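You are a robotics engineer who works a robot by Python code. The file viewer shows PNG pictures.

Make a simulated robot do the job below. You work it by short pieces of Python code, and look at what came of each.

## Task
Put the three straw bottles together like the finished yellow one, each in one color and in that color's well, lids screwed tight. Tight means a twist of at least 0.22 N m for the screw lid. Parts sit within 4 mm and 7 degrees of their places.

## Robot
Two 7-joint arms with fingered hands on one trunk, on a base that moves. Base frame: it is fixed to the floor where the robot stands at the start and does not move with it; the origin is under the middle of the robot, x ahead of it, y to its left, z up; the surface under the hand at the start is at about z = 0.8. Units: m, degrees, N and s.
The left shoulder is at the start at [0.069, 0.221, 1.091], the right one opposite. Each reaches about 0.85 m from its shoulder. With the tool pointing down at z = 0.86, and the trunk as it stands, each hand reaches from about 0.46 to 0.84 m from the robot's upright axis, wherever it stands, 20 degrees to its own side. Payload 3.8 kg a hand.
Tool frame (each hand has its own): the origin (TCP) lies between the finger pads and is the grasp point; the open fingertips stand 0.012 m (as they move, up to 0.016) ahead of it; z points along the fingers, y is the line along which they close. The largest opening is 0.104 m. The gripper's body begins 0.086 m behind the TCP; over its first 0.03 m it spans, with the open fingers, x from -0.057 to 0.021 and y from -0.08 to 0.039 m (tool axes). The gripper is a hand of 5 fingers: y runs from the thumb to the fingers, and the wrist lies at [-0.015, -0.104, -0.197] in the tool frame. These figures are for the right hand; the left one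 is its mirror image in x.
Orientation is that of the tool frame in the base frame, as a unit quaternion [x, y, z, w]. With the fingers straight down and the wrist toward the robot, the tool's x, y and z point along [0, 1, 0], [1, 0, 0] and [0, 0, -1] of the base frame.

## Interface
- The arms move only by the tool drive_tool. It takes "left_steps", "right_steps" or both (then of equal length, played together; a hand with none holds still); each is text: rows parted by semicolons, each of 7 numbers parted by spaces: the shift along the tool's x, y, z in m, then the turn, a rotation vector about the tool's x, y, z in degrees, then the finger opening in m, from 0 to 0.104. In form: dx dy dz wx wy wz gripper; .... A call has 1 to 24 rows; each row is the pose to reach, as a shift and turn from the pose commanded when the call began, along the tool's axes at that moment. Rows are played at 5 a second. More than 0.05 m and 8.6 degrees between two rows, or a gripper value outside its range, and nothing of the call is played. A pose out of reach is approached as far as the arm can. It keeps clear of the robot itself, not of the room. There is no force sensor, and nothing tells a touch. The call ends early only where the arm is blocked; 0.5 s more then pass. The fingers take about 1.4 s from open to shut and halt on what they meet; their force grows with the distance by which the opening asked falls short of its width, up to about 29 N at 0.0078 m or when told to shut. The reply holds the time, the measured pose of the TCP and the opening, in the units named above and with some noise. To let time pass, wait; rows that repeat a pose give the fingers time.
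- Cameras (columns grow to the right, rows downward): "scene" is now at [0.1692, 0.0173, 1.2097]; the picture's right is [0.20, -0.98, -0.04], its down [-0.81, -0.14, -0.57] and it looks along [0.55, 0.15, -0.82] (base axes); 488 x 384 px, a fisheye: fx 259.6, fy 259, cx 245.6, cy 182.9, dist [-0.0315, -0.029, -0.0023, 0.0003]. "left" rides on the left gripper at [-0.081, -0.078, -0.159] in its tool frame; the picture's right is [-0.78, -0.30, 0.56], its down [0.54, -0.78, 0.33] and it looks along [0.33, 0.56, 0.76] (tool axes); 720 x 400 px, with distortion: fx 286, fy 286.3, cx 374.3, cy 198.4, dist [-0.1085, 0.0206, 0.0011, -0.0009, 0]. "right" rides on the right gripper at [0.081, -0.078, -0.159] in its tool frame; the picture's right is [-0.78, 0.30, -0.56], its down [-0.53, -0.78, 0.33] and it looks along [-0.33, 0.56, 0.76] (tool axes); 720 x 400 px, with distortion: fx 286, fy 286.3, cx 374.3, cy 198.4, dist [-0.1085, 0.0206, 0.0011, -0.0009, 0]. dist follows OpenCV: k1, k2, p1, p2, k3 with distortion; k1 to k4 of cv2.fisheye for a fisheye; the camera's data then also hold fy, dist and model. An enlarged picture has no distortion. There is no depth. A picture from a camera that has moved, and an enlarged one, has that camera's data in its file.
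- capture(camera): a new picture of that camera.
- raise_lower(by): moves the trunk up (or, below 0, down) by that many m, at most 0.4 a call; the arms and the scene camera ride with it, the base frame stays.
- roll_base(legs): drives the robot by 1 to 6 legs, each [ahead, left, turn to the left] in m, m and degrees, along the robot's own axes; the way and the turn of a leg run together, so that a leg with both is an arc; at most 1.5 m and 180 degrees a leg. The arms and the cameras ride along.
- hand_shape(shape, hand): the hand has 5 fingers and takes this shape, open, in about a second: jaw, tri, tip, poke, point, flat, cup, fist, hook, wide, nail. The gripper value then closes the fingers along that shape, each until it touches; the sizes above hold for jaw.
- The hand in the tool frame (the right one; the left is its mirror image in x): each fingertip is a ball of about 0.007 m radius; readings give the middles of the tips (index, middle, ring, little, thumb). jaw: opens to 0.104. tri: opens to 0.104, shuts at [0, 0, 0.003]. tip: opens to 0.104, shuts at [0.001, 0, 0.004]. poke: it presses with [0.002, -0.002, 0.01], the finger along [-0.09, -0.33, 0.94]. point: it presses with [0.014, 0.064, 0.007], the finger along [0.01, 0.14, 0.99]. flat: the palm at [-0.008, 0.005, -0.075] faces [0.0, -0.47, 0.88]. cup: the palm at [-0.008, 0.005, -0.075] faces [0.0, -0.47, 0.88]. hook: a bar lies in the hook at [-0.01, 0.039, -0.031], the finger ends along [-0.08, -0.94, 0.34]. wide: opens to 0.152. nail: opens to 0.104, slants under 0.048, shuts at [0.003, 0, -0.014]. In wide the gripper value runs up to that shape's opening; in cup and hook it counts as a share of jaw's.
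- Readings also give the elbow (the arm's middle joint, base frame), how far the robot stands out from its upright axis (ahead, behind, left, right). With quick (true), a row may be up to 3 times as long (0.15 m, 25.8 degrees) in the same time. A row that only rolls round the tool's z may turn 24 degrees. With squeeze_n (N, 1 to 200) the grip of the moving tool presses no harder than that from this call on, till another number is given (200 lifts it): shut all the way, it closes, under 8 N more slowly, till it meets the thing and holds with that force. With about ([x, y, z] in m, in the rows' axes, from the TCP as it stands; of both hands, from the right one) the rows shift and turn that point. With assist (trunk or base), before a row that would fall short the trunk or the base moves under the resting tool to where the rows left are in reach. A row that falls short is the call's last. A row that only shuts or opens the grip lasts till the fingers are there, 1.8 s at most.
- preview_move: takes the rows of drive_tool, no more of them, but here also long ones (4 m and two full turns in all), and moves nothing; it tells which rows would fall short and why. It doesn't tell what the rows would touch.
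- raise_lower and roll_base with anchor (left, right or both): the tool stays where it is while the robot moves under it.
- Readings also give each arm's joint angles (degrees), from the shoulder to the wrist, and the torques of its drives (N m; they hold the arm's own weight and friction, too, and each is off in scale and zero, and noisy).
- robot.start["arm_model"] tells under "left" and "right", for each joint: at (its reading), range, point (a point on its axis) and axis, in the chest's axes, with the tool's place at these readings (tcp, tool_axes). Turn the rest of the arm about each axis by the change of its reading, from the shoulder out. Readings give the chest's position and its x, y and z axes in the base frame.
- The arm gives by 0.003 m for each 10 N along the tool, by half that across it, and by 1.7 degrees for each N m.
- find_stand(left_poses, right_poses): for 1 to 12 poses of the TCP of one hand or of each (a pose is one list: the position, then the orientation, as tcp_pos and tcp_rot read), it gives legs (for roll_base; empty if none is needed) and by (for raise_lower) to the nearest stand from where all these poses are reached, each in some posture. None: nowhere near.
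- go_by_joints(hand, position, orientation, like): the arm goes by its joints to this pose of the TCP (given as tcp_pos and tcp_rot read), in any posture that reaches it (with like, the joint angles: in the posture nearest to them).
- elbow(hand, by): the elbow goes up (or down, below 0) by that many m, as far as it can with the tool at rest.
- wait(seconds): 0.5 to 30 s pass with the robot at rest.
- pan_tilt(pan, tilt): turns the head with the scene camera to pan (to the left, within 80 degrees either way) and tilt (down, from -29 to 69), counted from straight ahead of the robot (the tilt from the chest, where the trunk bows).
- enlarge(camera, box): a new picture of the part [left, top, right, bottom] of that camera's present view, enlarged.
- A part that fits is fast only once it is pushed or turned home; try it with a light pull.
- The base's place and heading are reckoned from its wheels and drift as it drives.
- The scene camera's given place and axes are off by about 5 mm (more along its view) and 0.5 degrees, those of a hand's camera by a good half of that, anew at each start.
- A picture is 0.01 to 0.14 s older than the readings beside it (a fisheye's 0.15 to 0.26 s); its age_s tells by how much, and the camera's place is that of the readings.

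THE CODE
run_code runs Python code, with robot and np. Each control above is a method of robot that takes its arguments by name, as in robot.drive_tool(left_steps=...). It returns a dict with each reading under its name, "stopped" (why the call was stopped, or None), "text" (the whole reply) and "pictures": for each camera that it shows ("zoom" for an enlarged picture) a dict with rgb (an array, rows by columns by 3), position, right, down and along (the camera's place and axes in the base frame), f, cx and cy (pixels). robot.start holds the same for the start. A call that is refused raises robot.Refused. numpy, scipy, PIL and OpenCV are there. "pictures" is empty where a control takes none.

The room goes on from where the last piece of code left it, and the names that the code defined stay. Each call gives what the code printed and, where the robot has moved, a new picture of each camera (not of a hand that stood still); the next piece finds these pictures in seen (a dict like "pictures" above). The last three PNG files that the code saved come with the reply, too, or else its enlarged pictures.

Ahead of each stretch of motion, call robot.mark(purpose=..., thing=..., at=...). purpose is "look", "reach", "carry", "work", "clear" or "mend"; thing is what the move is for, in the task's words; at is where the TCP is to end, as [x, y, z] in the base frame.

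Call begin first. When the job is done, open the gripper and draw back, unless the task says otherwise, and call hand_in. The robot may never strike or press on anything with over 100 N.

Request:
begin()

```text
The code runs in /workdir/runs/start0.
clock: 0.0
left_tcp_pos: [0.3863, 0.4596, 1.089]
left_tcp_rot: [0.707, 0.707, 0.001, 0.0]
left_grip_width: 0.1039
left_shape: jaw
left_fingertips: [[-0.006, 0.0579, 0.0034], [0.0106, 0.0593, 0.0038], [0.0284, 0.0601, 0.0001], [0.0429, 0.0569, -0.0191], [-0.0006, -0.0594, 0.0015]]
left_joint angles: [16.5, 71.0, 47.8, 114.6, 80.7, -109.0, 10.7]
left_joint torques: [7.06, 13.48, 5.2, 0.71, -0.12, 0.83, -0.08]
left_elbow: [0.0962, 0.5014, 1.0186]
right_tcp_pos: [0.4723, 0.0412, 1.0943]
right_tcp_rot: [0.707, 0.708, 0.0, 0.0]
right_grip_width: 0.1036
right_shape: jaw
right_fingertips: [[0.0059, 0.0576, 0.0031], [-0.0108, 0.0592, 0.0044], [-0.0277, 0.059, 0.0002], [-0.0434, 0.0568, -0.0187], [-0.0002, -0.0589, 0.0017]]
right_joint angles: [110.3, 14.7, -64.3, 102.0, -115.1, 111.2, -103.8]
right_joint torques: [16.61, 1.1, 4.98, -2.36, -0.61, -0.31, 0.1]
right_elbow: [0.3517, -0.2695, 1.1444]
trunk travel left (down, up): [-0.175, 0.281]
robot x, y, heading: [-0.0001, 0.0027, -0.1]
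stands out: [0.549, 0.316, 0.568, 0.334]
chest position: [0.0299, -0.0, 1.099]
chest axes: [[0.9785, 0.0, -0.2062], [0.0, 1.0, -0.0001], [0.2062, 0.0001, 0.9785]]
head pan, tilt: [11.6, 43.4]
at 0 s; pictures: scene, right, left
```

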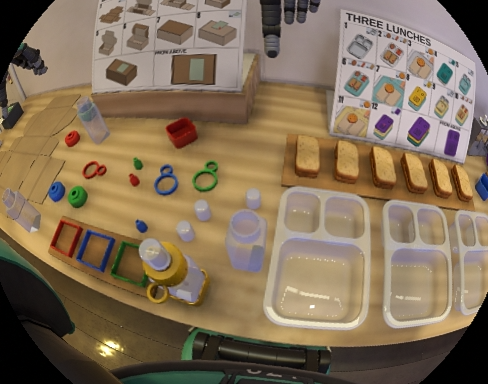

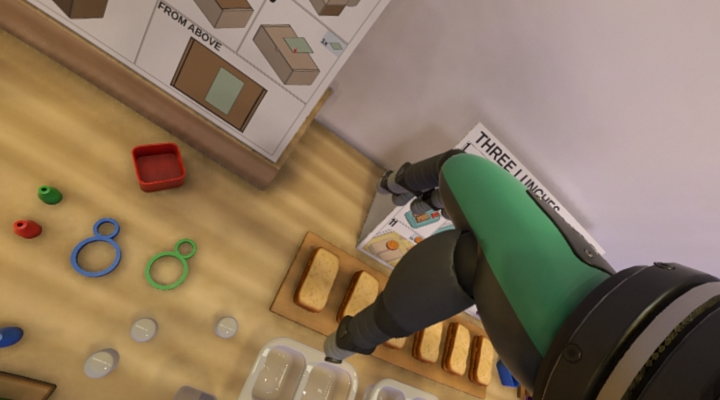

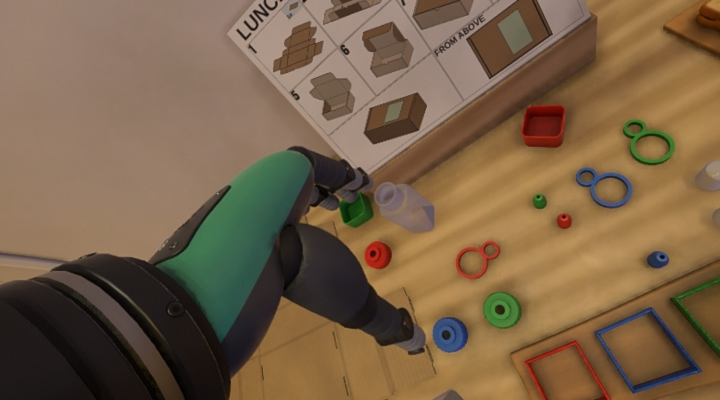

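```python
print(robot.start.keys())
for k,v in robot.start['pictures'].items():
    print(k, {a:b for a,b in v.items() if a!='rgb'})
import json
print(robot.start['arm_model'])
r=robot.enlarge(camera='scene', box=[100,200,240,320])
r=robot.enlarge(camera='scene', box=[0,80,150,240])
r=robot.enlarge(camera='scene', box=[120,100,280,280])
```

```text
dict_keys(['stopped', 'text', 'clock', 'left_tcp_pos', 'left_tcp_rot', 'left_grip_width', 'left_shape', 'left_fingertips', 'left_joint angles', 'left_joint torques', 'left_elbow', 'right_tcp_pos', 'right_tcp_rot', 'right_grip_width', 'right_shape', 'right_fingertips', 'right_joint angles', 'right_joint torques', 'right_elbow', 'trunk travel left (down, up)', 'robot x, y, heading', 'stands out', 'chest position', 'chest axes', 'head pan, tilt', 'pictures', 'arm_model'])
scene {'position': array([0.1692, 0.0173, 1.2097]), 'right': array([ 0.1972, -0.9795, -0.0414]), 'down': array([-0.8083, -0.1385, -0.5722]), 'along': array([ 0.5548,  0.1463, -0.8191]), 'f': 259.6, 'cx': 245.6, 'cy': 182.9, 'fy': 259.0, 'dist': array([-0.0315, -0.029 , -0.0023,  0.0003]), 'model': 'fisheye', 'age_s': 0.179}
right {'position': array([0.396 , 0.1223, 1.2536]), 'right': array([ 0.2949, -0.7771,  0.556 ]), 'down': array([-0.7778, -0.5333, -0.3327]), 'along': array([ 0.5551, -0.3344, -0.7616]), 'f': 286.0, 'cx': 374.3, 'cy': 198.4, 'fy': 286.3, 'dist': array([-0.1085,  0.0206,  0.0011, -0.0009,  0.    ]), 'model': 'radial', 'age_s': 0.05}
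left {'position': array([0.308 , 0.3803, 1.2496]), 'right': array([-0.2968, -0.7761, -0.5563]), 'down': array([-0.7759,  0.5357, -0.3334]), 'along': array([ 0.5568,  0.3326, -0.7611]), 'f': 286.0, 'cx': 374.3, 'cy': 198.4, 'fy': 286.3, 'dist': array([-0.1085,  0.0206,  0.0011, -0.0009,  0.    ]), 'model': 'radial', 'age_s': 0.034}
{'left': {'at': [16.55, 71.02, 47.81, 114.63, 80.72, -109.03, 10.67], 'range': [[-66.0, 170.0], [-23.0, 147.0], [-147.0, 147.0], [2.0, 144.0], [-164.0, 164.0], [-115.0, 115.0], [-172.0, 172.0]], 'point': [[0.0397, 0.1519, 0.0002], [0.0397, 0.221, 0.0002], [0.0478, 0.3038, -0.0271], [0.0799, 0.5042, -0.0652], [0.1261, 0.5142, 0.033], [0.2075, 0.4752, 0.2369], [0.249, 0.4752, 0.2008]], 'axis': [[0.0, -1.0, -0.0001], [0.9585, 0.0, 0.285], [-0.0927, -0.9457, 0.3117], [0.8912, -0.2184, -0.3975], [-0.3649, 0.1752, -0.9144], [-0.1221, -0.9827, -0.1395], [-0.7536, 0.0003, 0.6574]], 'slides': [False, False, False, False, False, False, False], 'tcp': [0.3504, 0.4601, 0.0655], 'tool_axes': [[0.0004, 1.0, 0.0001], [0.9785, -0.0004, 0.2062], [0.2062, 0.0, -0.9785]]}, 'right': {'at': [110.32, 14.69, -64.3, 101.99, -115.11, 111.21, -103.81], 'range': [[-66.0, 170.0], [-23.0, 147.0], [-147.0, 147.0], [2.0, 144.0], [-164.0, 164.0], [-115.0, 115.0], [-172.0, 172.0]], 'point': [[0.0397, -0.1522, 0.0002], [0.0397, -0.2212, 0.0002], [0.1191, -0.2435, 0.0296], [0.3064, -0.2695, 0.1127], [0.3198, -0.1765, 0.168], [0.2916, 0.0254, 0.2585], [0.3331, 0.0254, 0.2224]], 'axis': [[0.0, -1.0, -0.0001], [0.3476, 0.0001, -0.9377], [0.907, -0.2536, 0.3362], [-0.4163, -0.4197, 0.8066], [-0.1263, 0.9052, 0.4058], [-0.6386, 0.2388, -0.7315], [0.7533, 0.0002, -0.6576]], 'slides': [False, False, False, False, False, False, False], 'tcp': [0.4344, 0.0405, 0.087], 'tool_axes': [[-0.0001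, 1.0, 0.0002], [0.9786, 0.0001, 0.2059], [0.2059, 0.0003, -0.9786]]}}
at 0 s; pictures: 002_zoom.png, 003_zoom.png, 004_zoom.png
```

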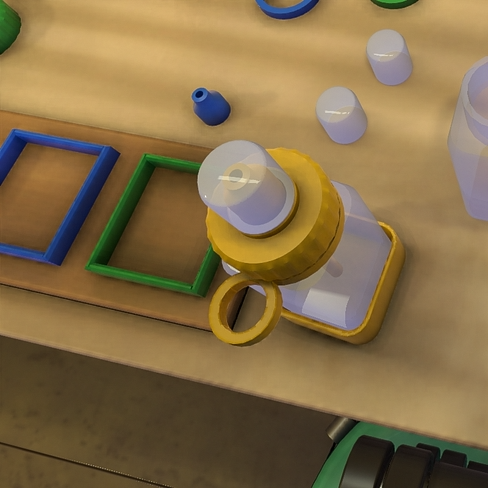

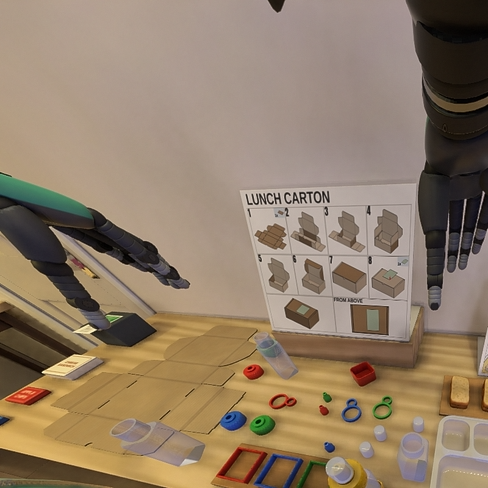

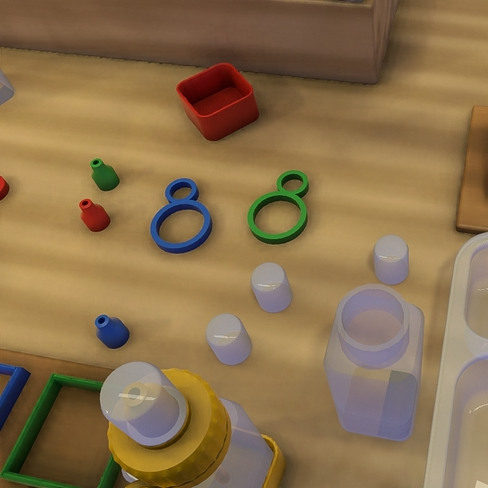

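```python
r=robot.enlarge(camera='scene', box=[130,225,220,315])
r=robot.enlarge(camera='scene', box=[0,150,100,250])
r=robot.enlarge(camera='scene', box=[40,80,130,170])
print(r['text'])
print({a:b for a,b in r['pictures']['zoom'].items() if a!='rgb'})
```

```text
2.59 times; it has an f, cx and cy of its own
{'position': array([0.1692, 0.0173, 1.2097]), 'right': array([ 0.1972, -0.9795, -0.0414]), 'down': array([-0.8083, -0.1385, -0.5722]), 'along': array([ 0.5548,  0.1463, -0.8191]), 'f': 672.8, 'cx': 812.1, 'cy': 465.8, 'age_s': 0.179}
at 0 s; pictures: 005_zoom.png, 006_zoom.png, 007_zoom.png
```

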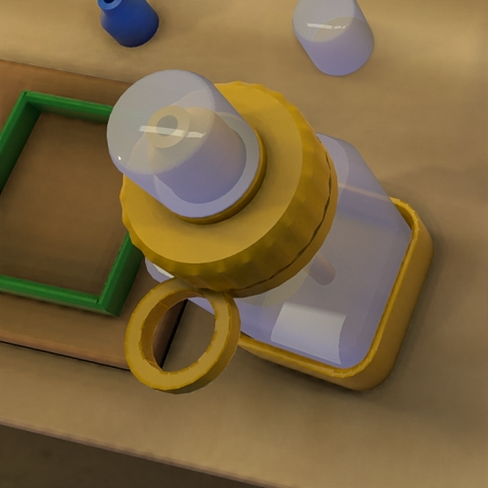

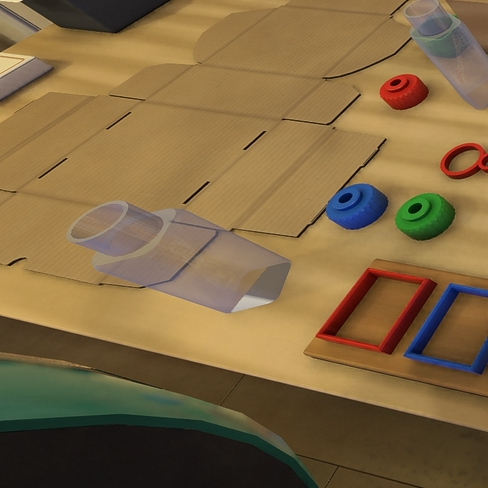

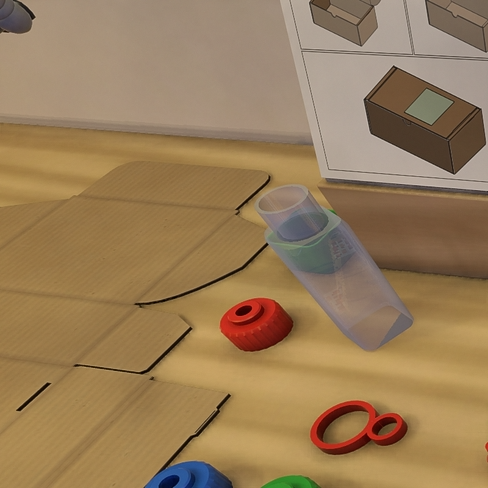

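```python
r=robot.enlarge(camera='left', box=[320,160,470,290])
r=robot.enlarge(camera='left', box=[410,220,560,370])
r=robot.enlarge(camera='left', box=[500,80,700,260])
```

```text
at 0 s; pictures: 008_zoom.png, 009_zoom.png, 010_zoom.png
```

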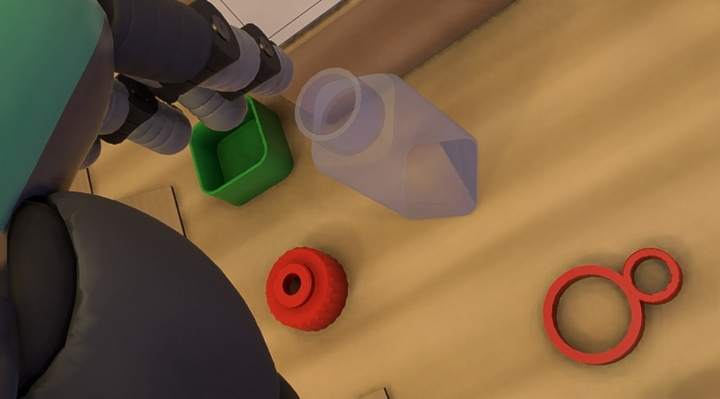

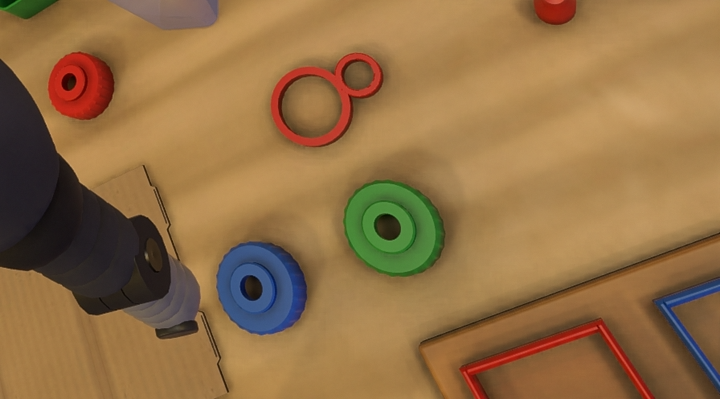

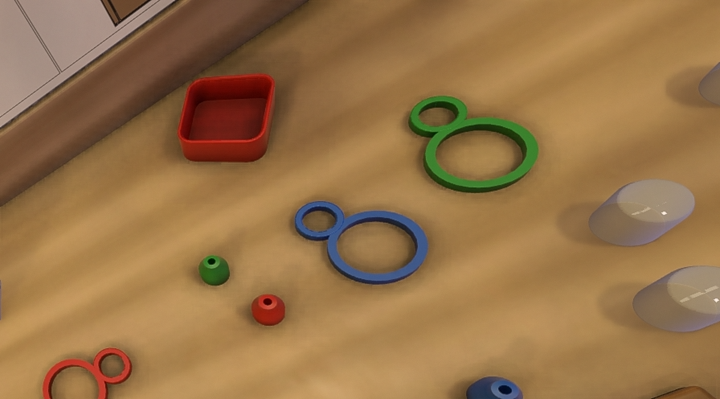

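```python
r=robot.enlarge(camera='scene', box=[400,140,488,230])
r=robot.enlarge(camera='right', box=[420,300,560,400])
r=robot.enlarge(camera='scene', box=[210,180,290,280])
```

```text
at 0 s; pictures: 011_zoom.png, 012_zoom.png, 013_zoom.png
```

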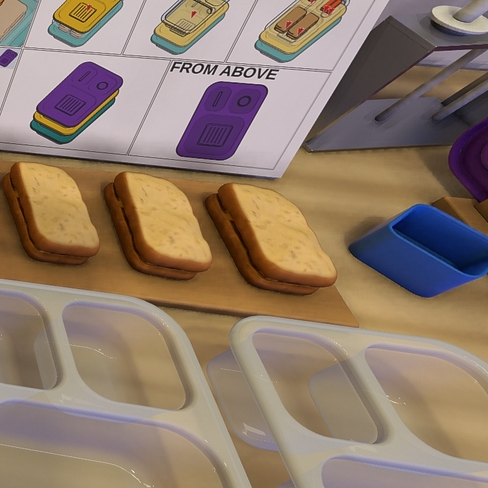

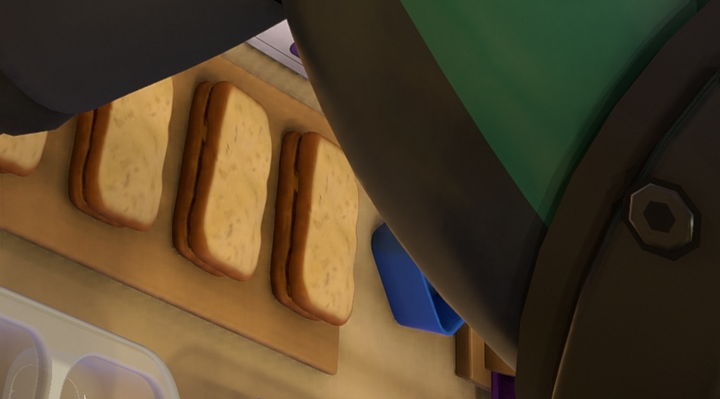

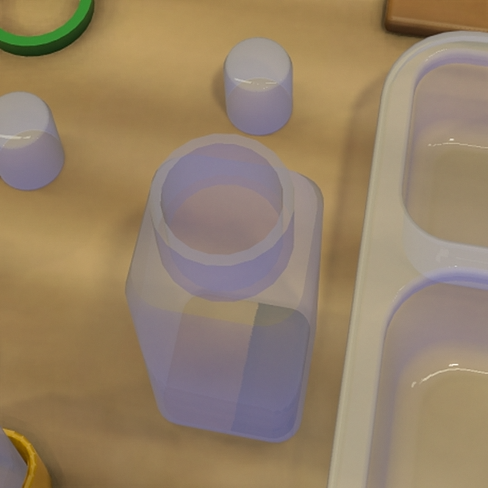

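```python
S0=robot.start['pictures']
robot.mark(purpose='look', thing='straws and blue boot', at=[0.4723,0.0412,1.0943])
r=robot.pan_tilt(pan=-48, tilt=35)
print(r['text'])
P1=r['pictures']
print({a:b for a,b in r['pictures']['scene'].items() if a!='rgb'})
```

```text
clock: 1.7
left_tcp_pos: [0.3863, 0.4596, 1.089]
left_tcp_rot: [0.707, 0.707, 0.001, 0.0]
left_grip_width: 0.1039
left_shape: jaw
left_fingertips: [[-0.006, 0.0579, 0.0034], [0.0106, 0.0593, 0.0038], [0.0284, 0.0601, 0.0001], [0.0429, 0.0569, -0.0191], [-0.0006, -0.0594, 0.0015]]
left_joint angles: [16.5, 71.0, 47.8, 114.6, 80.7, -109.0, 10.7]
left_joint torques: [7.48, 13.54, 4.49, 1.02, -0.12, 0.83, -0.08]
left_elbow: [0.0962, 0.5014, 1.0186]
right_tcp_pos: [0.4723, 0.0412, 1.0944]
right_tcp_rot: [0.707, 0.708, 0.0, 0.0]
right_grip_width: 0.1036
right_shape: jaw
right_fingertips: [[0.0059, 0.0576, 0.0031], [-0.0108, 0.0592, 0.0044], [-0.0277, 0.059, 0.0002], [-0.0434, 0.0568, -0.0187], [-0.0002, -0.0589, 0.0017]]
right_joint angles: [110.3, 14.7, -64.3, 102.0, -115.1, 111.2, -103.8]
right_joint torques: [16.76, 1.15, 5.06, -2.18, -0.61, -0.26, 0.15]
right_elbow: [0.3517, -0.2695, 1.1444]
trunk travel left (down, up): [-0.175, 0.281]
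robot x, y, heading: [-0.0001, 0.0027, -0.1]
stands out: [0.549, 0.316, 0.568, 0.334]
chest position: [0.0299, -0.0, 1.099]
chest axes: [[0.9785, 0.0, -0.2061], [0.0, 1.0, -0.0001], [0.2061, 0.0001, 0.9785]]
head pan, tilt: [-48.1, 34.9]
Traceback (most recent call last):
  File "code5", line 6, in <module>
    print({a:b for a,b in r['pictures']['scene'].items() if a!='rgb'})
                          ~~~~~~~~~~~~~^^^^^^^^^
KeyError: 'scene'
at 2 s; pictures: scene
```

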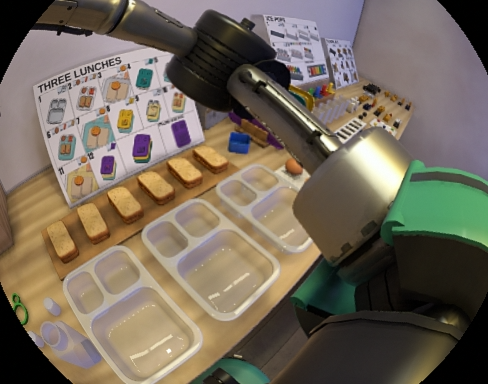

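```python
P1=dict(seen)
print({a:b for a,b in seen['scene'].items() if a!='rgb'})
r=robot.enlarge(camera='scene', box=[195,95,285,185])
r=robot.enlarge(camera='scene', box=[270,50,420,180])
```

```text
{'position': array([ 0.1498, -0.0676,  1.2271]), 'right': array([-0.7279, -0.6683,  0.1534]), 'down': array([-0.5433,  0.4256, -0.7236]), 'along': array([ 0.4183, -0.6101, -0.6729]), 'f': 259.6, 'cx': 245.6, 'cy': 182.9, 'fy': 259.0, 'dist': array([-0.0315, -0.029 , -0.0023,  0.0003]), 'model': 'fisheye', 'age_s': 0.177}
at 2 s; pictures: 016_zoom.png, 017_zoom.png
```

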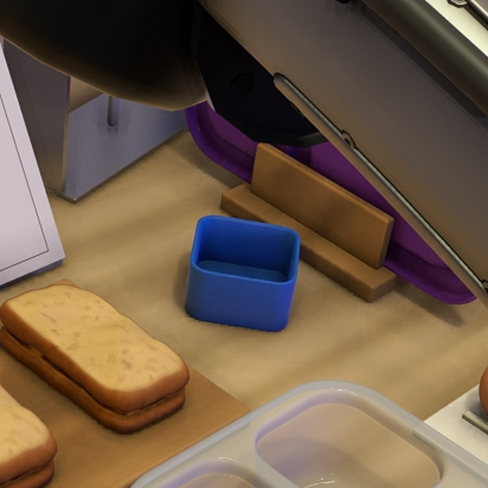

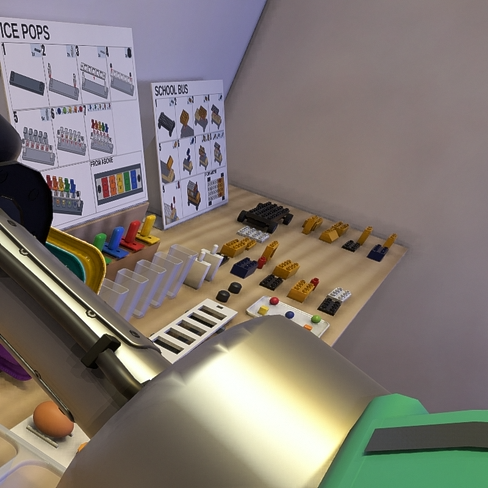

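```python
import cv2, numpy as np
from PIL import Image, ImageDraw
from scipy.spatial.transform import Rotation as Rot
np.set_printoptions(precision=4, suppress=True, linewidth=160)
def camR(c): return np.array([c['right'],c['down'],c['along']]).T
def Kof(c): return np.array([[c['f'],0,c['cx']],[0,c.get('fy',c['f']),c['cy']],[0,0,1.]])
def ray(c,uv):
    uv=np.array(uv,float).reshape(-1,1,2)
    m=c.get('model')
    if m=='fisheye': n=cv2.fisheye.undistortPoints(uv,Kof(c),np.array(c['dist'],float)).reshape(-1,2)
    elif m=='radial': n=cv2.undistortPointsIter(uv,Kof(c),np.array(c['dist'],float),None,None,(3,100,1e-9)).reshape(-1,2)
    else: n=(uv.reshape(-1,2)-[c['cx'],c['cy']])/c['f']
    d=np.c_[n,np.ones(len(n))]@camR(c).T
    d/=np.linalg.norm(d,axis=1)[:,None]
    return d if len(d)>1 else d[0]
def proj(c,P):
    P=np.array(P,float).reshape(-1,3)
    q=(P-c['position'])@camR(c)
    m=c.get('model')
    if m=='fisheye': uv=cv2.fisheye.projectPoints(q.reshape(-1,1,3),np.zeros(3),np.zeros(3),Kof(c),np.array(c['dist'],float))[0].reshape(-1,2)
    elif m=='radial': uv=cv2.projectPoints(q,np.zeros(3),np.zeros(3),Kof(c),np.array(c['dist'],float))[0].reshape(-1,2)
    else: uv=q[:,:2]/q[:,2:]*c['f']+[c['cx'],c['cy']]
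    return uv if len(uv)>1 else uv[0]
def onz(c,uv,z):
    d=np.atleast_2d(ray(c,uv)); p=np.array(c['position'])
    P=p+d*((z-p[2])/d[:,2])[:,None]
    return P if len(P)>1 else P[0]
def tri(obs):
    A=np.zeros((3,3));b=np.zeros(3);L=[]
    for c,uv in obs:
        d=ray(c,uv);M=np.eye(3)-np.outer(d,d);A+=M;b+=M@c['position'];L.append((M,c['position']))
    P=np.linalg.solve(A,b)
    return P,[round(float(np.linalg.norm(M@(P-p))),4) for M,p in L]
robot.mark(purpose='look', thing='bottle parts', at=[0.4723,0.0412,1.0943])
r=robot.pan_tilt(pan=42, tilt=45)
```

```text
at 4 s; pictures: scene
```

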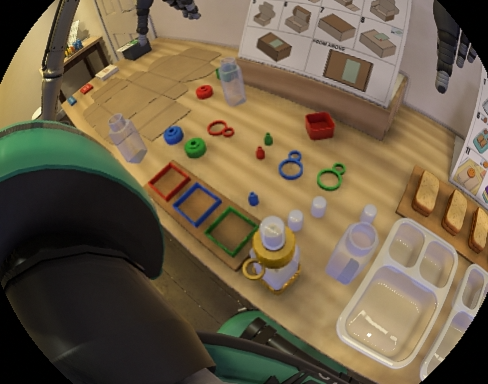

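```python
P2=dict(seen)
Z={}
def zoom(name,cam,box):
    r=robot.enlarge(camera=cam, box=box); Z[name]=r['pictures']['zoom']; return Z[name]
zoom('y2','scene',[230,205,320,295])
zoom('w2','scene',[140,150,260,270])
zoom('l2','scene',[155,50,255,165])
```

```text
at 4 s; pictures: 020_zoom.png, 021_zoom.png, 022_zoom.png
```

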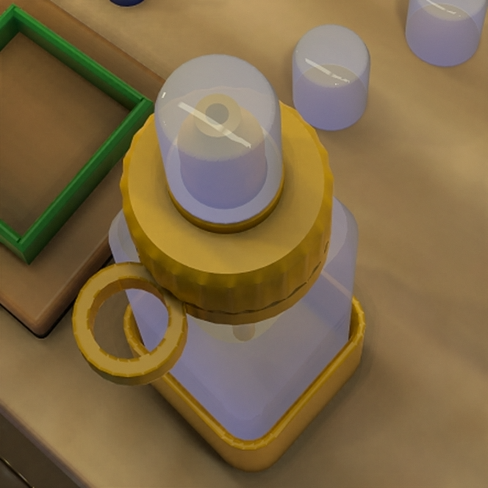

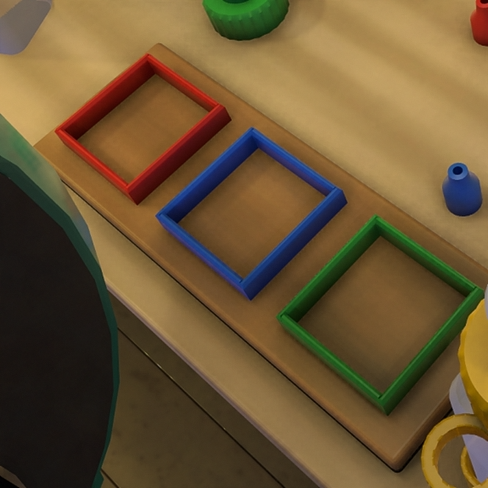

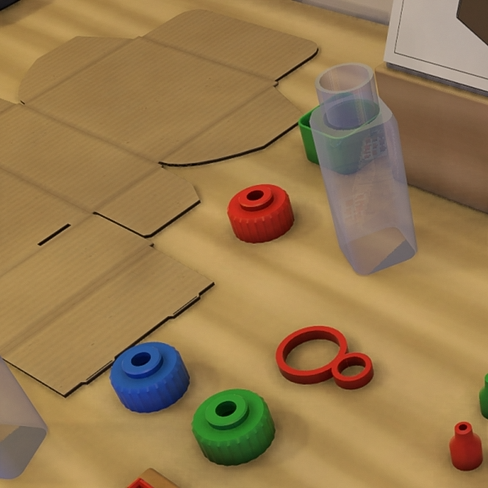

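```python
def cur(cam):
    return robot.capture(camera=cam)['pictures'][cam]
def zoomat(cam,P,px=40,c=None):
    c=c or cur(cam)
    u,v=proj(c,P); H,W=c['rgb'].shape[:2]
    ax=px*(1.8 if cam!='scene' else 1)
    box=[max(0,u-ax),max(0,v-px),min(W,u+ax),min(H,v+px)]
    box=[int(round(b)) for b in box]
    return robot.enlarge(camera=cam,box=box)['pictures']['zoom']
def ortho(c,x0,x1,y0,y1,z,res=0.0005,grid=0.05):
    xs=np.arange(x1,x0,-res); ys=np.arange(y1,y0,-res)
    X,Y=np.meshgrid(xs,ys,indexing='ij')
    P=np.c_[X.ravel(),Y.ravel(),np.full(X.size,z)]
    uv=proj(c,P).astype(np.float32)
    q=(P-c['position'])@np.array(c['along'])
    uv[q<0.02]=-10
    im=cv2.remap(np.ascontiguousarray(c['rgb']),uv[:,0].reshape(X.shape),uv[:,1].reshape(X.shape),cv2.INTER_CUBIC)
    if grid:
        im=Image.fromarray(im);d=ImageDraw.Draw(im,'RGBA')
        for x in np.arange(np.ceil(x0/grid)*grid,x1,grid):
            r_=(x1-x)/res; d.line([0,r_,im.width,r_],fill=(255,255,255,70)); d.text((1,r_),'%.3f'%x,fill=(255,255,255,255))
        for y in np.arange(np.ceil(y0/grid)*grid,y1,grid):
            c_=(y1-y)/res; d.line([c_,0,c_,im.height],fill=(255,255,255,70)); d.text((c_,1),'%.3f'%y,fill=(255,255,255,255))
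        im=np.array(im)
    return im
def save(im,n): Image.fromarray(np.ascontiguousarray(im)).save(n)
print({a:b for a,b in P2['scene'].items() if a!='rgb'})
save(ortho(P2['scene'],0.2,0.8,-0.05,0.75,0.8,0.0008),'o1.png')
save(ortho(S0['left'],0.2,0.8,-0.05,0.75,0.8,0.0008),'o2.png')
save(ortho(S0['right'],0.2,0.8,-0.05,0.75,0.8,0.0008),'o3.png')
```

```text
{'position': array([0.148 , 0.0562, 1.2117]), 'right': array([ 0.6542, -0.7437, -0.1377]), 'down': array([-0.6605, -0.473 , -0.5831]), 'along': array([ 0.3685,  0.4724, -0.8007]), 'f': 259.6, 'cx': 245.6, 'cy': 182.9, 'fy': 259.0, 'dist': array([-0.0315, -0.029 , -0.0023,  0.0003]), 'model': 'fisheye', 'age_s': 0.169}
at 4 s; pictures: o1.png, o2.png, o3.png
```

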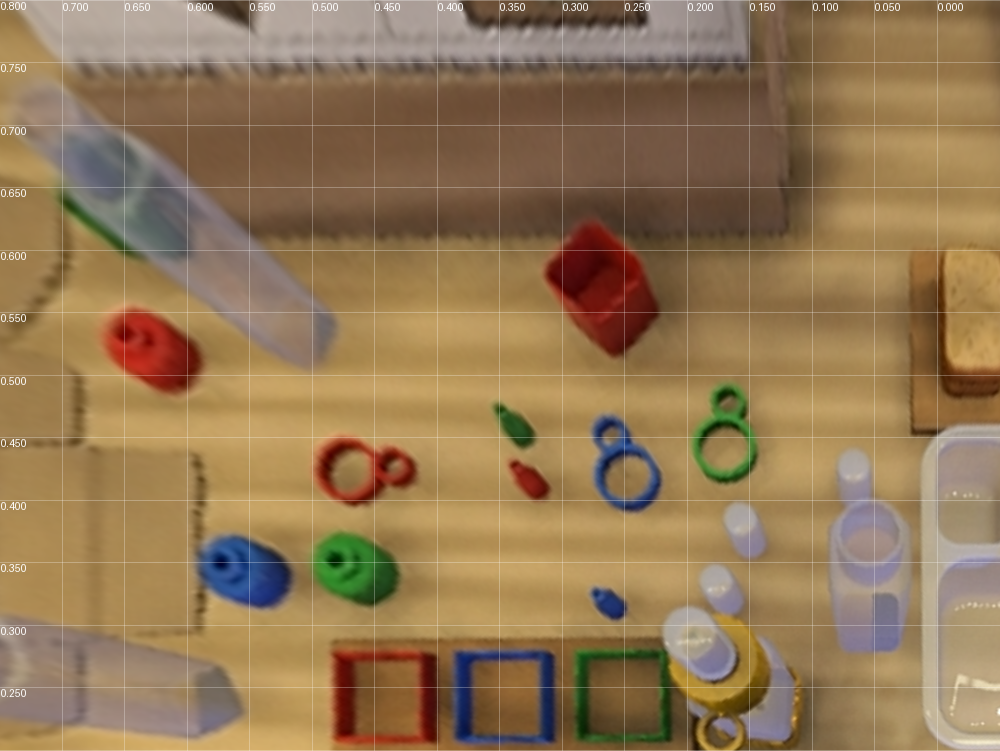

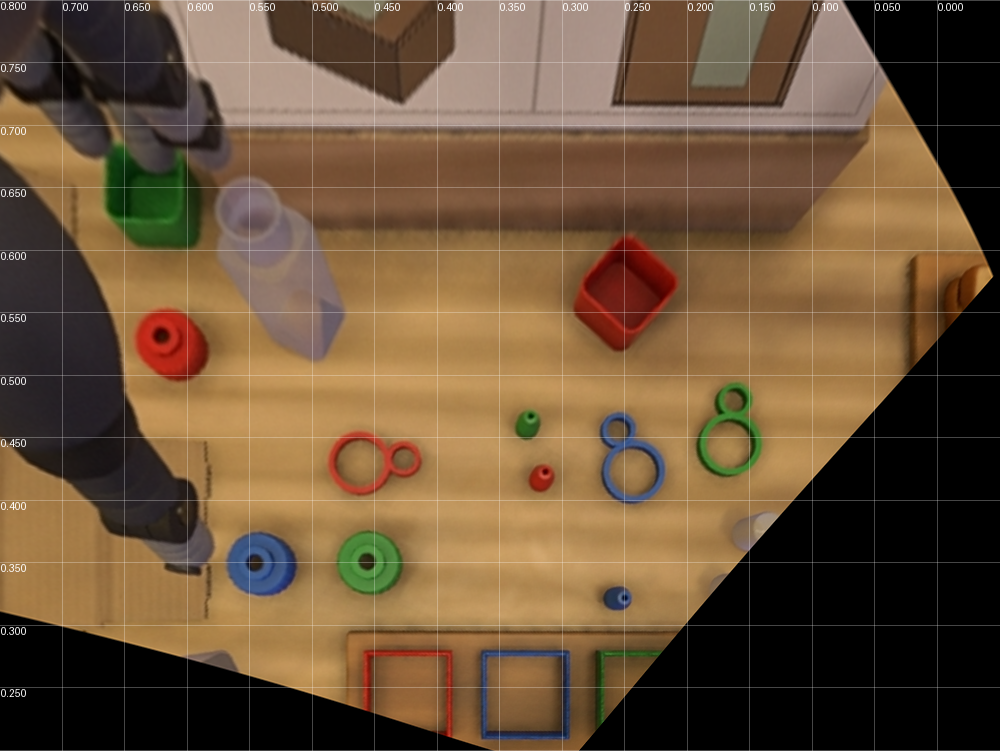

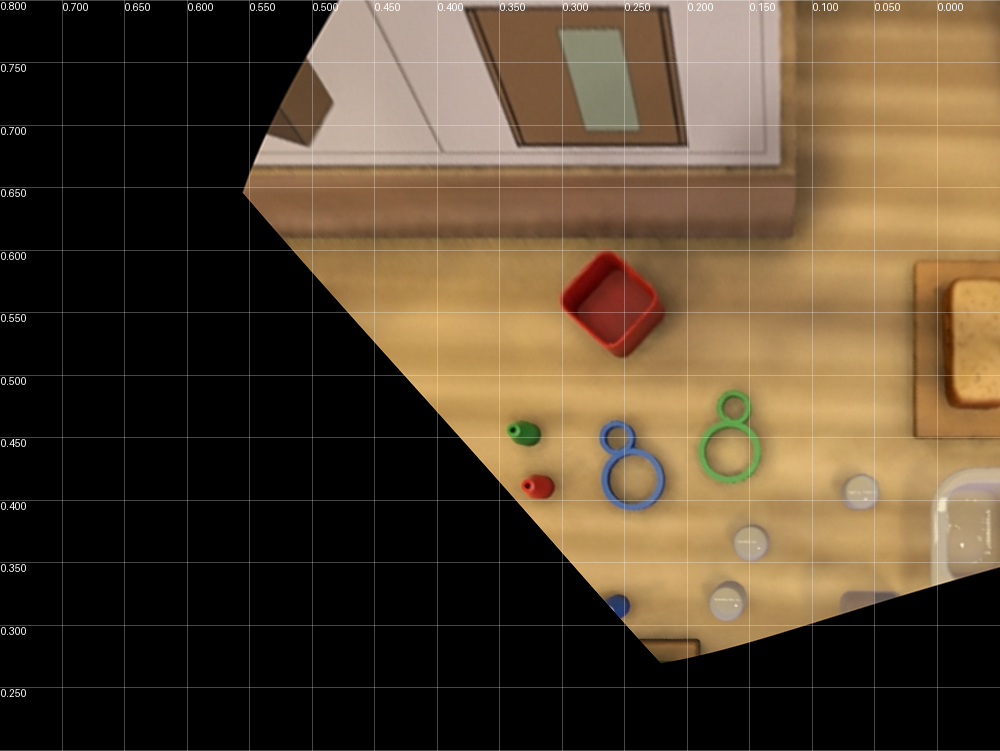

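```python
def Rdown(yaw,tilt=0):
    # yaw: direction (deg, base) of the tool's y axis (thumb -> fingers); tilt>0 leans fingers forward (toward +y tool)
    R0=np.array([[0,1,0],[1,0,0],[0,0,-1.]]).T
    return Rot.from_euler('z',yaw,degrees=True).as_matrix()@R0@Rot.from_euler('x',-tilt,degrees=True).as_matrix()
def pose(p,yaw,tilt=0): return list(map(float,p))+list(map(float,Rot.from_matrix(Rdown(yaw,tilt)).as_quat()))
W=[(0.243,0.422),(0.243,0.33),(0.243,0.24)]
def fs(l=None,r=None):
    k={}
    if l:k['left_poses']=l
    if r:k['right_poses']=r
    o=robot.find_stand(**k); print(o['text']); return o
o=fs([pose([x,y,z],0) for x,y in W for z in (0.83,1.0)])
print(o.keys())
o=fs([pose([x,y,z],0) for x,y in W for z in (0.83,1.0)]+[pose([0.63,0.615,0.83],0),pose([0.55,0.255,0.83],45),pose([0.3,0.055,0.9],0),pose([0.245,0.585,0.9],30)])
o=fs([pose([x,y,0.93],a) for x,y in W for a in (90,0,-90)])
o=fs(None,[pose([x,y,0.93],a) for x,y in W for a in (90,0,-90)])
print(onz(P1['scene'],[238,152],0.8), onz(P1['scene'],[205,131],0.8))
r=robot.preview_move(left_steps='0 0 0.1 0 0 0 0.1; -0.13 -0.14 0.25 0 0 0 0.1');print(r['text'])
```

```text
legs: [[-0.15, -0.075, 0.0]]
by: 0.0
dict_keys(['stopped', 'text', 'legs', 'by', 'pictures'])
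legs: None
by: None
legs: [[-0.075, 0.0, 0.0]]
by: 0.2
legs: [[-0.15, 0.3, 0.0]]
by: 0.0
[ 0.5149 -0.5315  0.8   ] [ 0.6528 -0.527   0.8   ]
left hand would fall short: row 2 (row 2: joint 4 at its end (1 is at the shoulder); short by 0.137 m and 0.0 degrees; the last pose is in reach with the trunk moved by 0.15 m; with assist the robot looks for a place from which the rows are in reach)
left fingertips at the last pose, as now bent (base frame): [[0.304, 0.324, 0.838], [0.305, 0.341, 0.837], [0.306, 0.358, 0.841], [0.303, 0.373, 0.86], [0.187, 0.33, 0.839]]
at 4 s; pictures: scene
```

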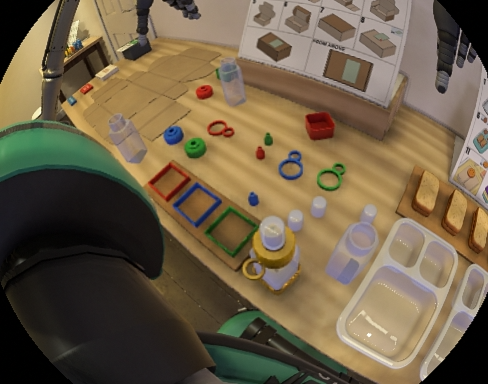

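```python
from scipy.optimize import least_squares
AM=robot.start['arm_model']
def rotm(a,t):
    K=np.array([[0,-a[2],a[1]],[a[2],0,-a[0]],[-a[1],a[0],0]]);return np.eye(3)+np.sin(t)*K+(1-np.cos(t))*K@K
ARM={h:dict(at=np.array(AM[h]['at']),lim=np.array(AM[h]['range']),pt=np.array(AM[h]['point']),ax=np.array(AM[h]['axis'])/np.linalg.norm(AM[h]['axis'],axis=1)[:,None],tcp=np.array(AM[h]['tcp']),R=Rot.from_matrix(np.array(AM[h]['tool_axes']).T).as_matrix()) for h in AM}
def fk(h,q,jac=False):
    A=ARM[h];R=np.eye(3);t=np.zeros(3);pts=[];axs=[]
    for i in range(7):
        pts.append(R@A['pt'][i]+t);axs.append(R@A['ax'][i])
        Ri=rotm(A['ax'][i],np.radians(q[i]-A['at'][i]))
        t=t+R@(A['pt'][i]-Ri@A['pt'][i]);R=R@Ri
    p=R@A['tcp']+t;Rt=R@A['R']
    if jac:
        pts=np.array(pts);axs=np.array(axs)
        return p,Rt,np.vstack([np.cross(axs,p-pts).T,axs.T]),pts
    return p,Rt
def ik(h,p,R,q0,margin=3,it=60):
    # p,R in chest axes
    A=ARM[h];q=np.array(q0,float);lo=A['lim'][:,0]+margin;hi=A['lim'][:,1]-margin
    for _ in range(it):
        pp,RR,J,pts=fk(h,q,True)
        e=np.r_[p-pp,0.3*Rot.from_matrix(R@RR.T).as_rotvec()]
        if np.linalg.norm(e)<2e-4: return q,True
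        J=J.copy();J[3:]*=0.3
        for k in range(3):
            dq=J.T@np.linalg.solve(J@J.T+1e-3*np.eye(6)*0.3,e)
            bad=((q<=lo+1e-6)&(dq<0))|((q>=hi-1e-6)&(dq>0))
            if not bad.any():break
            J[:,bad]=0
        dq=np.degrees(dq);m=np.abs(dq).max()
        if m>20:dq*=20/m
        q=np.clip(q+dq,lo,hi)
    return q,False
C0p=np.array(robot.start['chest position']);C0R=np.array(robot.start['chest axes']).T
print(fk('left',ARM['left']['at'])[0]@C0R.T+C0p)
def reachmap(h,dz,z,yaws,xs,ys,tilt=0):
    seeds=[ARM['left']['at']*(1 if h=='left' else np.array([1,1,-1,1,-1,-1,-1])),ARM['right']['at']*(1 if h=='right' else np.array([1,1,-1,1,-1,-1,-1]))]
    for yaw in yaws:
        print('dz',dz,'z',z,'yaw',yaw,' y:',ys)
        for x in xs:
            s=''
            for y in ys:
                p=C0R.T@(np.array([x,y,z])-C0p-[0,0,dz]);R=C0R.T@Rdown(yaw,tilt)
                s+=' #' if any(ik(h,p,R,q)[1] for q in seeds) else ' .'
            print('%.2f'%x,s)
import time;t=time.time()
for dz in (0.2,):
    reachmap('left',dz,0.82,[60,0,-60],np.arange(0.75,0.15,-0.05),np.round(np.arange(0.7,-0.25,-0.1),2))
    reachmap('left',dz,1.0,[60,0,-60],np.arange(0.75,0.15,-0.05),np.round(np.arange(0.7,-0.25,-0.1),2))
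print(time.time()-t)
```

```text
[0.3863 0.4601 1.0908]
dz 0.2 z 0.82 yaw 60  y: [ 0.7  0.6  0.5  0.4  0.3  0.2  0.1  0.  -0.1 -0.2]
0.75  . . . . . . . . . .
0.70  . . . . . . . . . .
0.65  . . # # # # # . . .
0.60  . # # # # # # # . .
0.55  . # # # # # # # . .
0.50  # # # # # # # # . .
0.45  # # # # # # # # # .
0.40  # # # # # # # # # .
0.35  # # # # # # # # # .
0.30  # # # # # # # # # .
0.25  # # # # # # # # # .
0.20  # # # # # # # # # .
dz 0.2 z 0.82 yaw 0  y: [ 0.7  0.6  0.5  0.4  0.3  0.2  0.1  0.  -0.1 -0.2]
0.75  . . . . . . . . . .
0.70  . . . . # # # . . .
0.65  . . . # # # # # . .
0.60  . . # # # # # # # .
0.55  . # # # # # # # # .
0.50  . # # # # # # # # #
0.45  . # # # # # # # # #
0.40  # # # # # # # # # #
0.35  # # # # # # # # # #
0.30  # # # # # # # # # #
0.25  # # # # # # # # # #
0.20  # # # # # # # # # #
dz 0.2 z 0.82 yaw -60  y: [ 0.7  0.6  0.5  0.4  0.3  0.2  0.1  0.  -0.1 -0.2]
0.75  . . . . . . . . . .
0.70  . . . . . . . . . .
0.65  . . . . . # # # . .
0.60  . . . . # # # # # .
0.55  . . . # # # # # # #
0.50  . . # # # # # # # #
0.45  . . # # # # # # # #
0.40  . # # # # # # # # #
0.35  . # # # # # # # # #
0.30  . # # # # # # # # #
0.25  . # # # # # # # # #
0.20  . # # # # # # # # #
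dz 0.2 z 1.0 yaw 60  y: [ 0.7  0.6  0.5  0.4  0.3  0.2  0.1  0.  -0.1 -0.2]
0.75  . . . . . . . . . .
0.70  . . # # # # # . . .
0.65  . # # # # # # # . .
0.60  # # # # # # # # . .
0.55  # # # # # # # # # .
0.50  # # # # # # # # # .
0.45  # # # # # # # # # .
0.40  # # # # # # # # # .
0.35  # # # . . . # . . .
0.30  # # # . . . . . . .
0.25  # # . . . . . . . .
0.20  # # . . . . . . . .
dz 0.2 z 1.0 yaw 0  y: [ 0.7  0.6  0.5  0.4  0.3  0.2  0.1  0.  -0.1 -0.2]
0.75  . . . # # # # # . .
0.70  . . # # # # # # # .
0.65  . . # # # # # # # .
0.60  . # # # # # # # # #
0.55  . # # # # # # # # #
0.50  # # # # # # # # # #
0.45  # # # # # # # # # #
0.40  # # # # . . # # # #
0.35  # # # # . . . # # #
0.30  # # # . . . . . # #
0.25  # # # . . . . . # #
0.20  # # # . . . . . # .
dz 0.2 z 1.0 yaw -60  y: [ 0.7  0.6  0.5  0.4  0.3  0.2  0.1  0.  -0.1 -0.2]
0.75  . . . . . . . . . .
0.70  . . . . . # # # . .
0.65  . . . # # # # # # .
0.60  . . . # # # # # # #
0.55  . . # # # # # # # #
0.50  . . # # # # # # # #
0.45  . # # # # # # # # #
0.40  . # # # # # # # # #
0.35  . # # # # # . # # #
0.30  # # # # # . . . # #
0.25  # # # # . . . . # #
0.20  # # # # . . . . . #
9.626323461532593
at 4 s; pictures: none, as the robot has not moved
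```

```python
save(cv2.resize(P1['scene']['rgb'][190:384,150:420],None,fx=3.5,fy=3.5,interpolation=cv2.INTER_CUBIC),'a.png')
save(cv2.resize(S0['scene']['rgb'][230:384,0:488],None,fx=2.2,fy=2.2,interpolation=cv2.INTER_CUBIC),'b.png')
z=zoom('floor','scene',[130,230,330,384]);save(z['rgb'],'c.png')
print(onz(P1['scene'],[[200,372],[260,300],[310,245]],0.8), onz(P1['scene'],[[310,285],[240,360]],0.2))
import os;print(os.listdir('.'))
```

```text
[[ 0.1707 -0.0838  0.8   ]
 [ 0.195  -0.2527  0.8   ]
 [ 0.1986 -0.4224  0.8   ]] [[ 0.1368 -0.7302  0.2   ]
 [ 0.134  -0.2545  0.2   ]]
['o3.png', 'now.json', '.link', '.new', 'a.png', '.mark', 'c.png', '.shown', 'o1.png', 'printed.txt', 'o2.png', 'pics', 'b.png']
at 4 s; pictures: a.png, b.png, c.png
```

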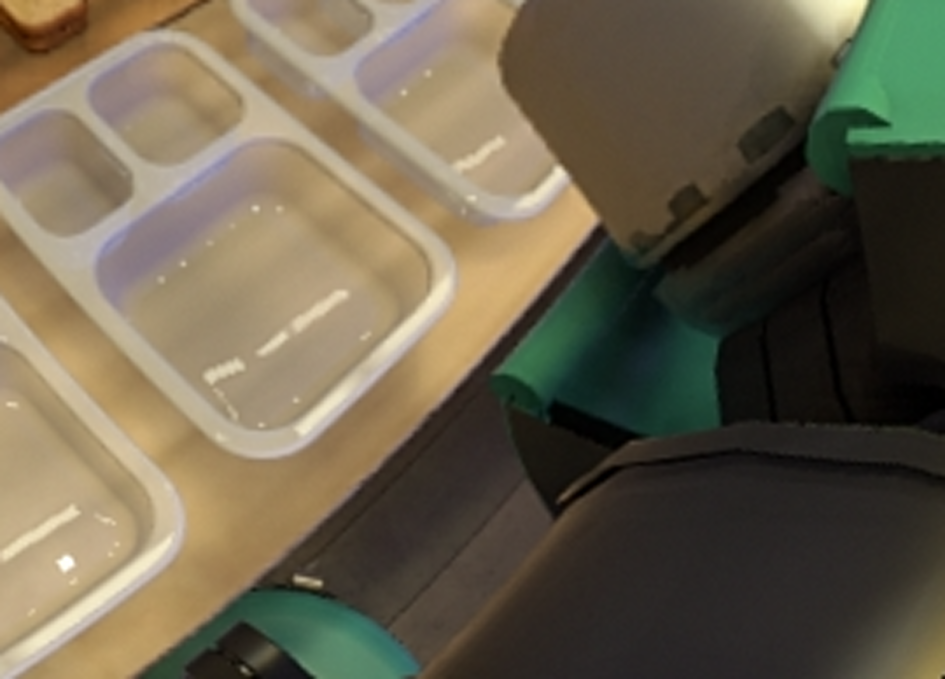

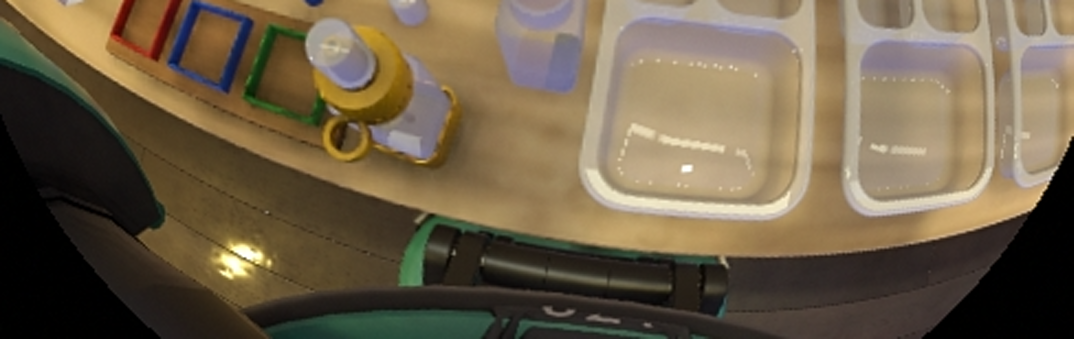

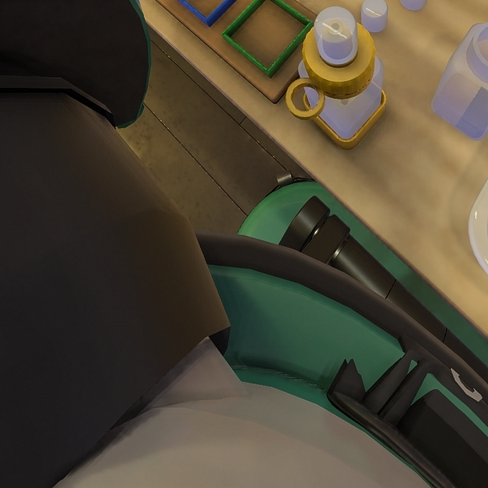

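```python
print(cv2.__version__, hasattr(cv2,'SIFT_create'), os.cpu_count())
t=time.time()
r=robot.capture(camera='left');print(r['text'],r.keys(),time.time()-t)
t=time.time()
r=robot.enlarge(camera='left',box=[360,100,720,300]);print(r['text'],r.keys(),time.time()-t,r['pictures']['zoom']['rgb'].shape,{a:b for a,b in r['pictures']['zoom'].items() if a!='rgb'})
r=robot.enlarge(camera='left',box=[480,100,600,167]);print(r['text'],time.time()-t,r['pictures']['zoom']['rgb'].shape,{a:b for a,b in r['pictures']['zoom'].items() if a!='rgb'})
```

```text
4.12.0 True 2
taken dict_keys(['stopped', 'text', 'taken', 'pictures']) 0.519686222076416
1.71 times; it has an f, cx and cy of its own dict_keys(['stopped', 'text', '1.71 times; it has an f, cx and cy of its own', 'pictures']) 0.3835887908935547 (399, 720, 3) {'position': array([0.3079, 0.3803, 1.2496]), 'right': array([-0.2968, -0.7761, -0.5563]), 'down': array([-0.7758,  0.5357, -0.3335]), 'along': array([ 0.5568,  0.3326, -0.7611]), 'f': 490.3, 'cx': 26.7, 'cy': 197.6, 'age_s': 0.024}
5.20 times; it has an f, cx and cy of its own 0.7778770923614502 (399, 720, 3) {'position': array([0.3079, 0.3803, 1.2496]), 'right': array([-0.2968, -0.7761, -0.5563]), 'down': array([-0.7758,  0.5357, -0.3335]), 'along': array([ 0.5568,  0.3326, -0.7611]), 'f': 1486.1, 'cx': -558.9, 'cy': 561.2, 'age_s': 0.024}
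at 4 s; pictures: 031_zoom.png, 032_zoom.png
```

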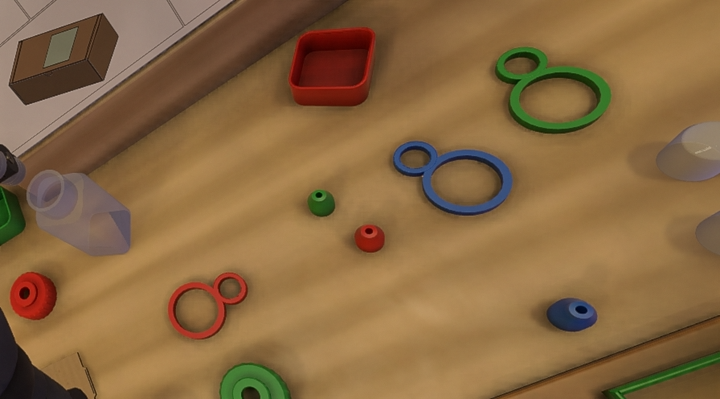

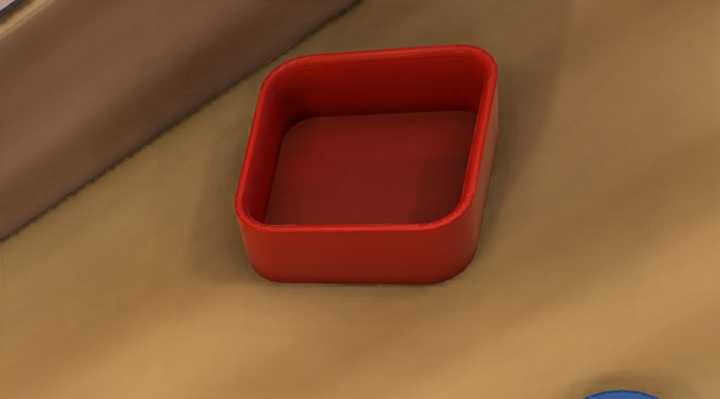

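```python
VIEWS=[];STAND=0
def snap(cam,name=None,mag=3.0,region=None):
    c=cur(cam);H,W=c['rgb'].shape[:2]
    f=c['f']*mag
    if cam=='scene': xr=(-1.5,1.5);yr=(-1.1,1.1)
    else: xr=(-1.6,1.45);yr=(-0.8,0.8)
    cx=-xr[0]*f;cy=-yr[0]*f
    Wm=int((xr[1]-xr[0])*f);Hm=int((yr[1]-yr[0])*f)
    M=np.zeros((Hm,Wm,3),np.uint8);best=np.zeros((Hm,Wm),np.float32)
    bw=W/mag;bh=(H/mag if cam!='scene' else bw)
    x0,y0,x1,y1=region or (0,0,W,H)
    nx=max(1,int(np.ceil((x1-x0)/bw*1.15)));ny=max(1,int(np.ceil((y1-y0)/bh*1.1)))
    pos=[];Rs=[]
    for u in np.linspace(x0,max(x0,x1-bw),nx):
        for v in np.linspace(y0,max(y0,y1-bh),ny):
            if cam=='scene' and np.hypot(u+bw/2-c['cx'],v+bh/2-c['cy'])>190: continue
            try: z=robot.enlarge(camera=cam,box=[int(u),int(v),int(min(W,u+bw)),int(min(H,v+bh))])['pictures']['zoom']
            except robot.Refused as e: print(e);continue
            s=f/z['f'];A=np.array([[s,0,cx-s*z['cx']],[0,s,cy-s*z['cy']]])
            w=cv2.warpAffine(z['rgb'],A,(Wm,Hm),flags=cv2.INTER_CUBIC,borderMode=cv2.BORDER_REPLICATE)
            m=cv2.warpAffine(np.full(z['rgb'].shape[:2],z['f'],np.float32),A,(Wm,Hm),flags=cv2.INTER_NEAREST)
            k=m>best;M[k]=w[k];best[k]=m[k]
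            pos.append(z['position']);Rs.append(camR(z))
    R=Rot.from_matrix(Rs).mean().as_matrix()
    v=dict(rgb=M,f=f,cx=cx,cy=cy,position=np.mean(pos,0),right=R[:,0],down=R[:,1],along=R[:,2],cam=cam,stand=STAND,name=name or '%s%d'%(cam[0],len(VIEWS)),mask=best>0)
    VIEWS.append(v);return v
def V(n): return [v for v in VIEWS if v['name']==n][-1]
t=time.time()
for cam in ('left','right','scene'):
    v=snap(cam);print(v['name'],v['rgb'].shape,time.time()-t)
    save(cv2.resize(v['rgb'],None,fx=0.55,fy=0.55,interpolation=cv2.INTER_AREA),cam+'.png')
```

```text
l0 (1372, 2616, 3) 8.807740926742554
r1 (1372, 2616, 3) 18.405290603637695
s2 (1713, 2336, 3) 24.545072555541992
at 4 s; pictures: left.png, right.png, scene.png
```

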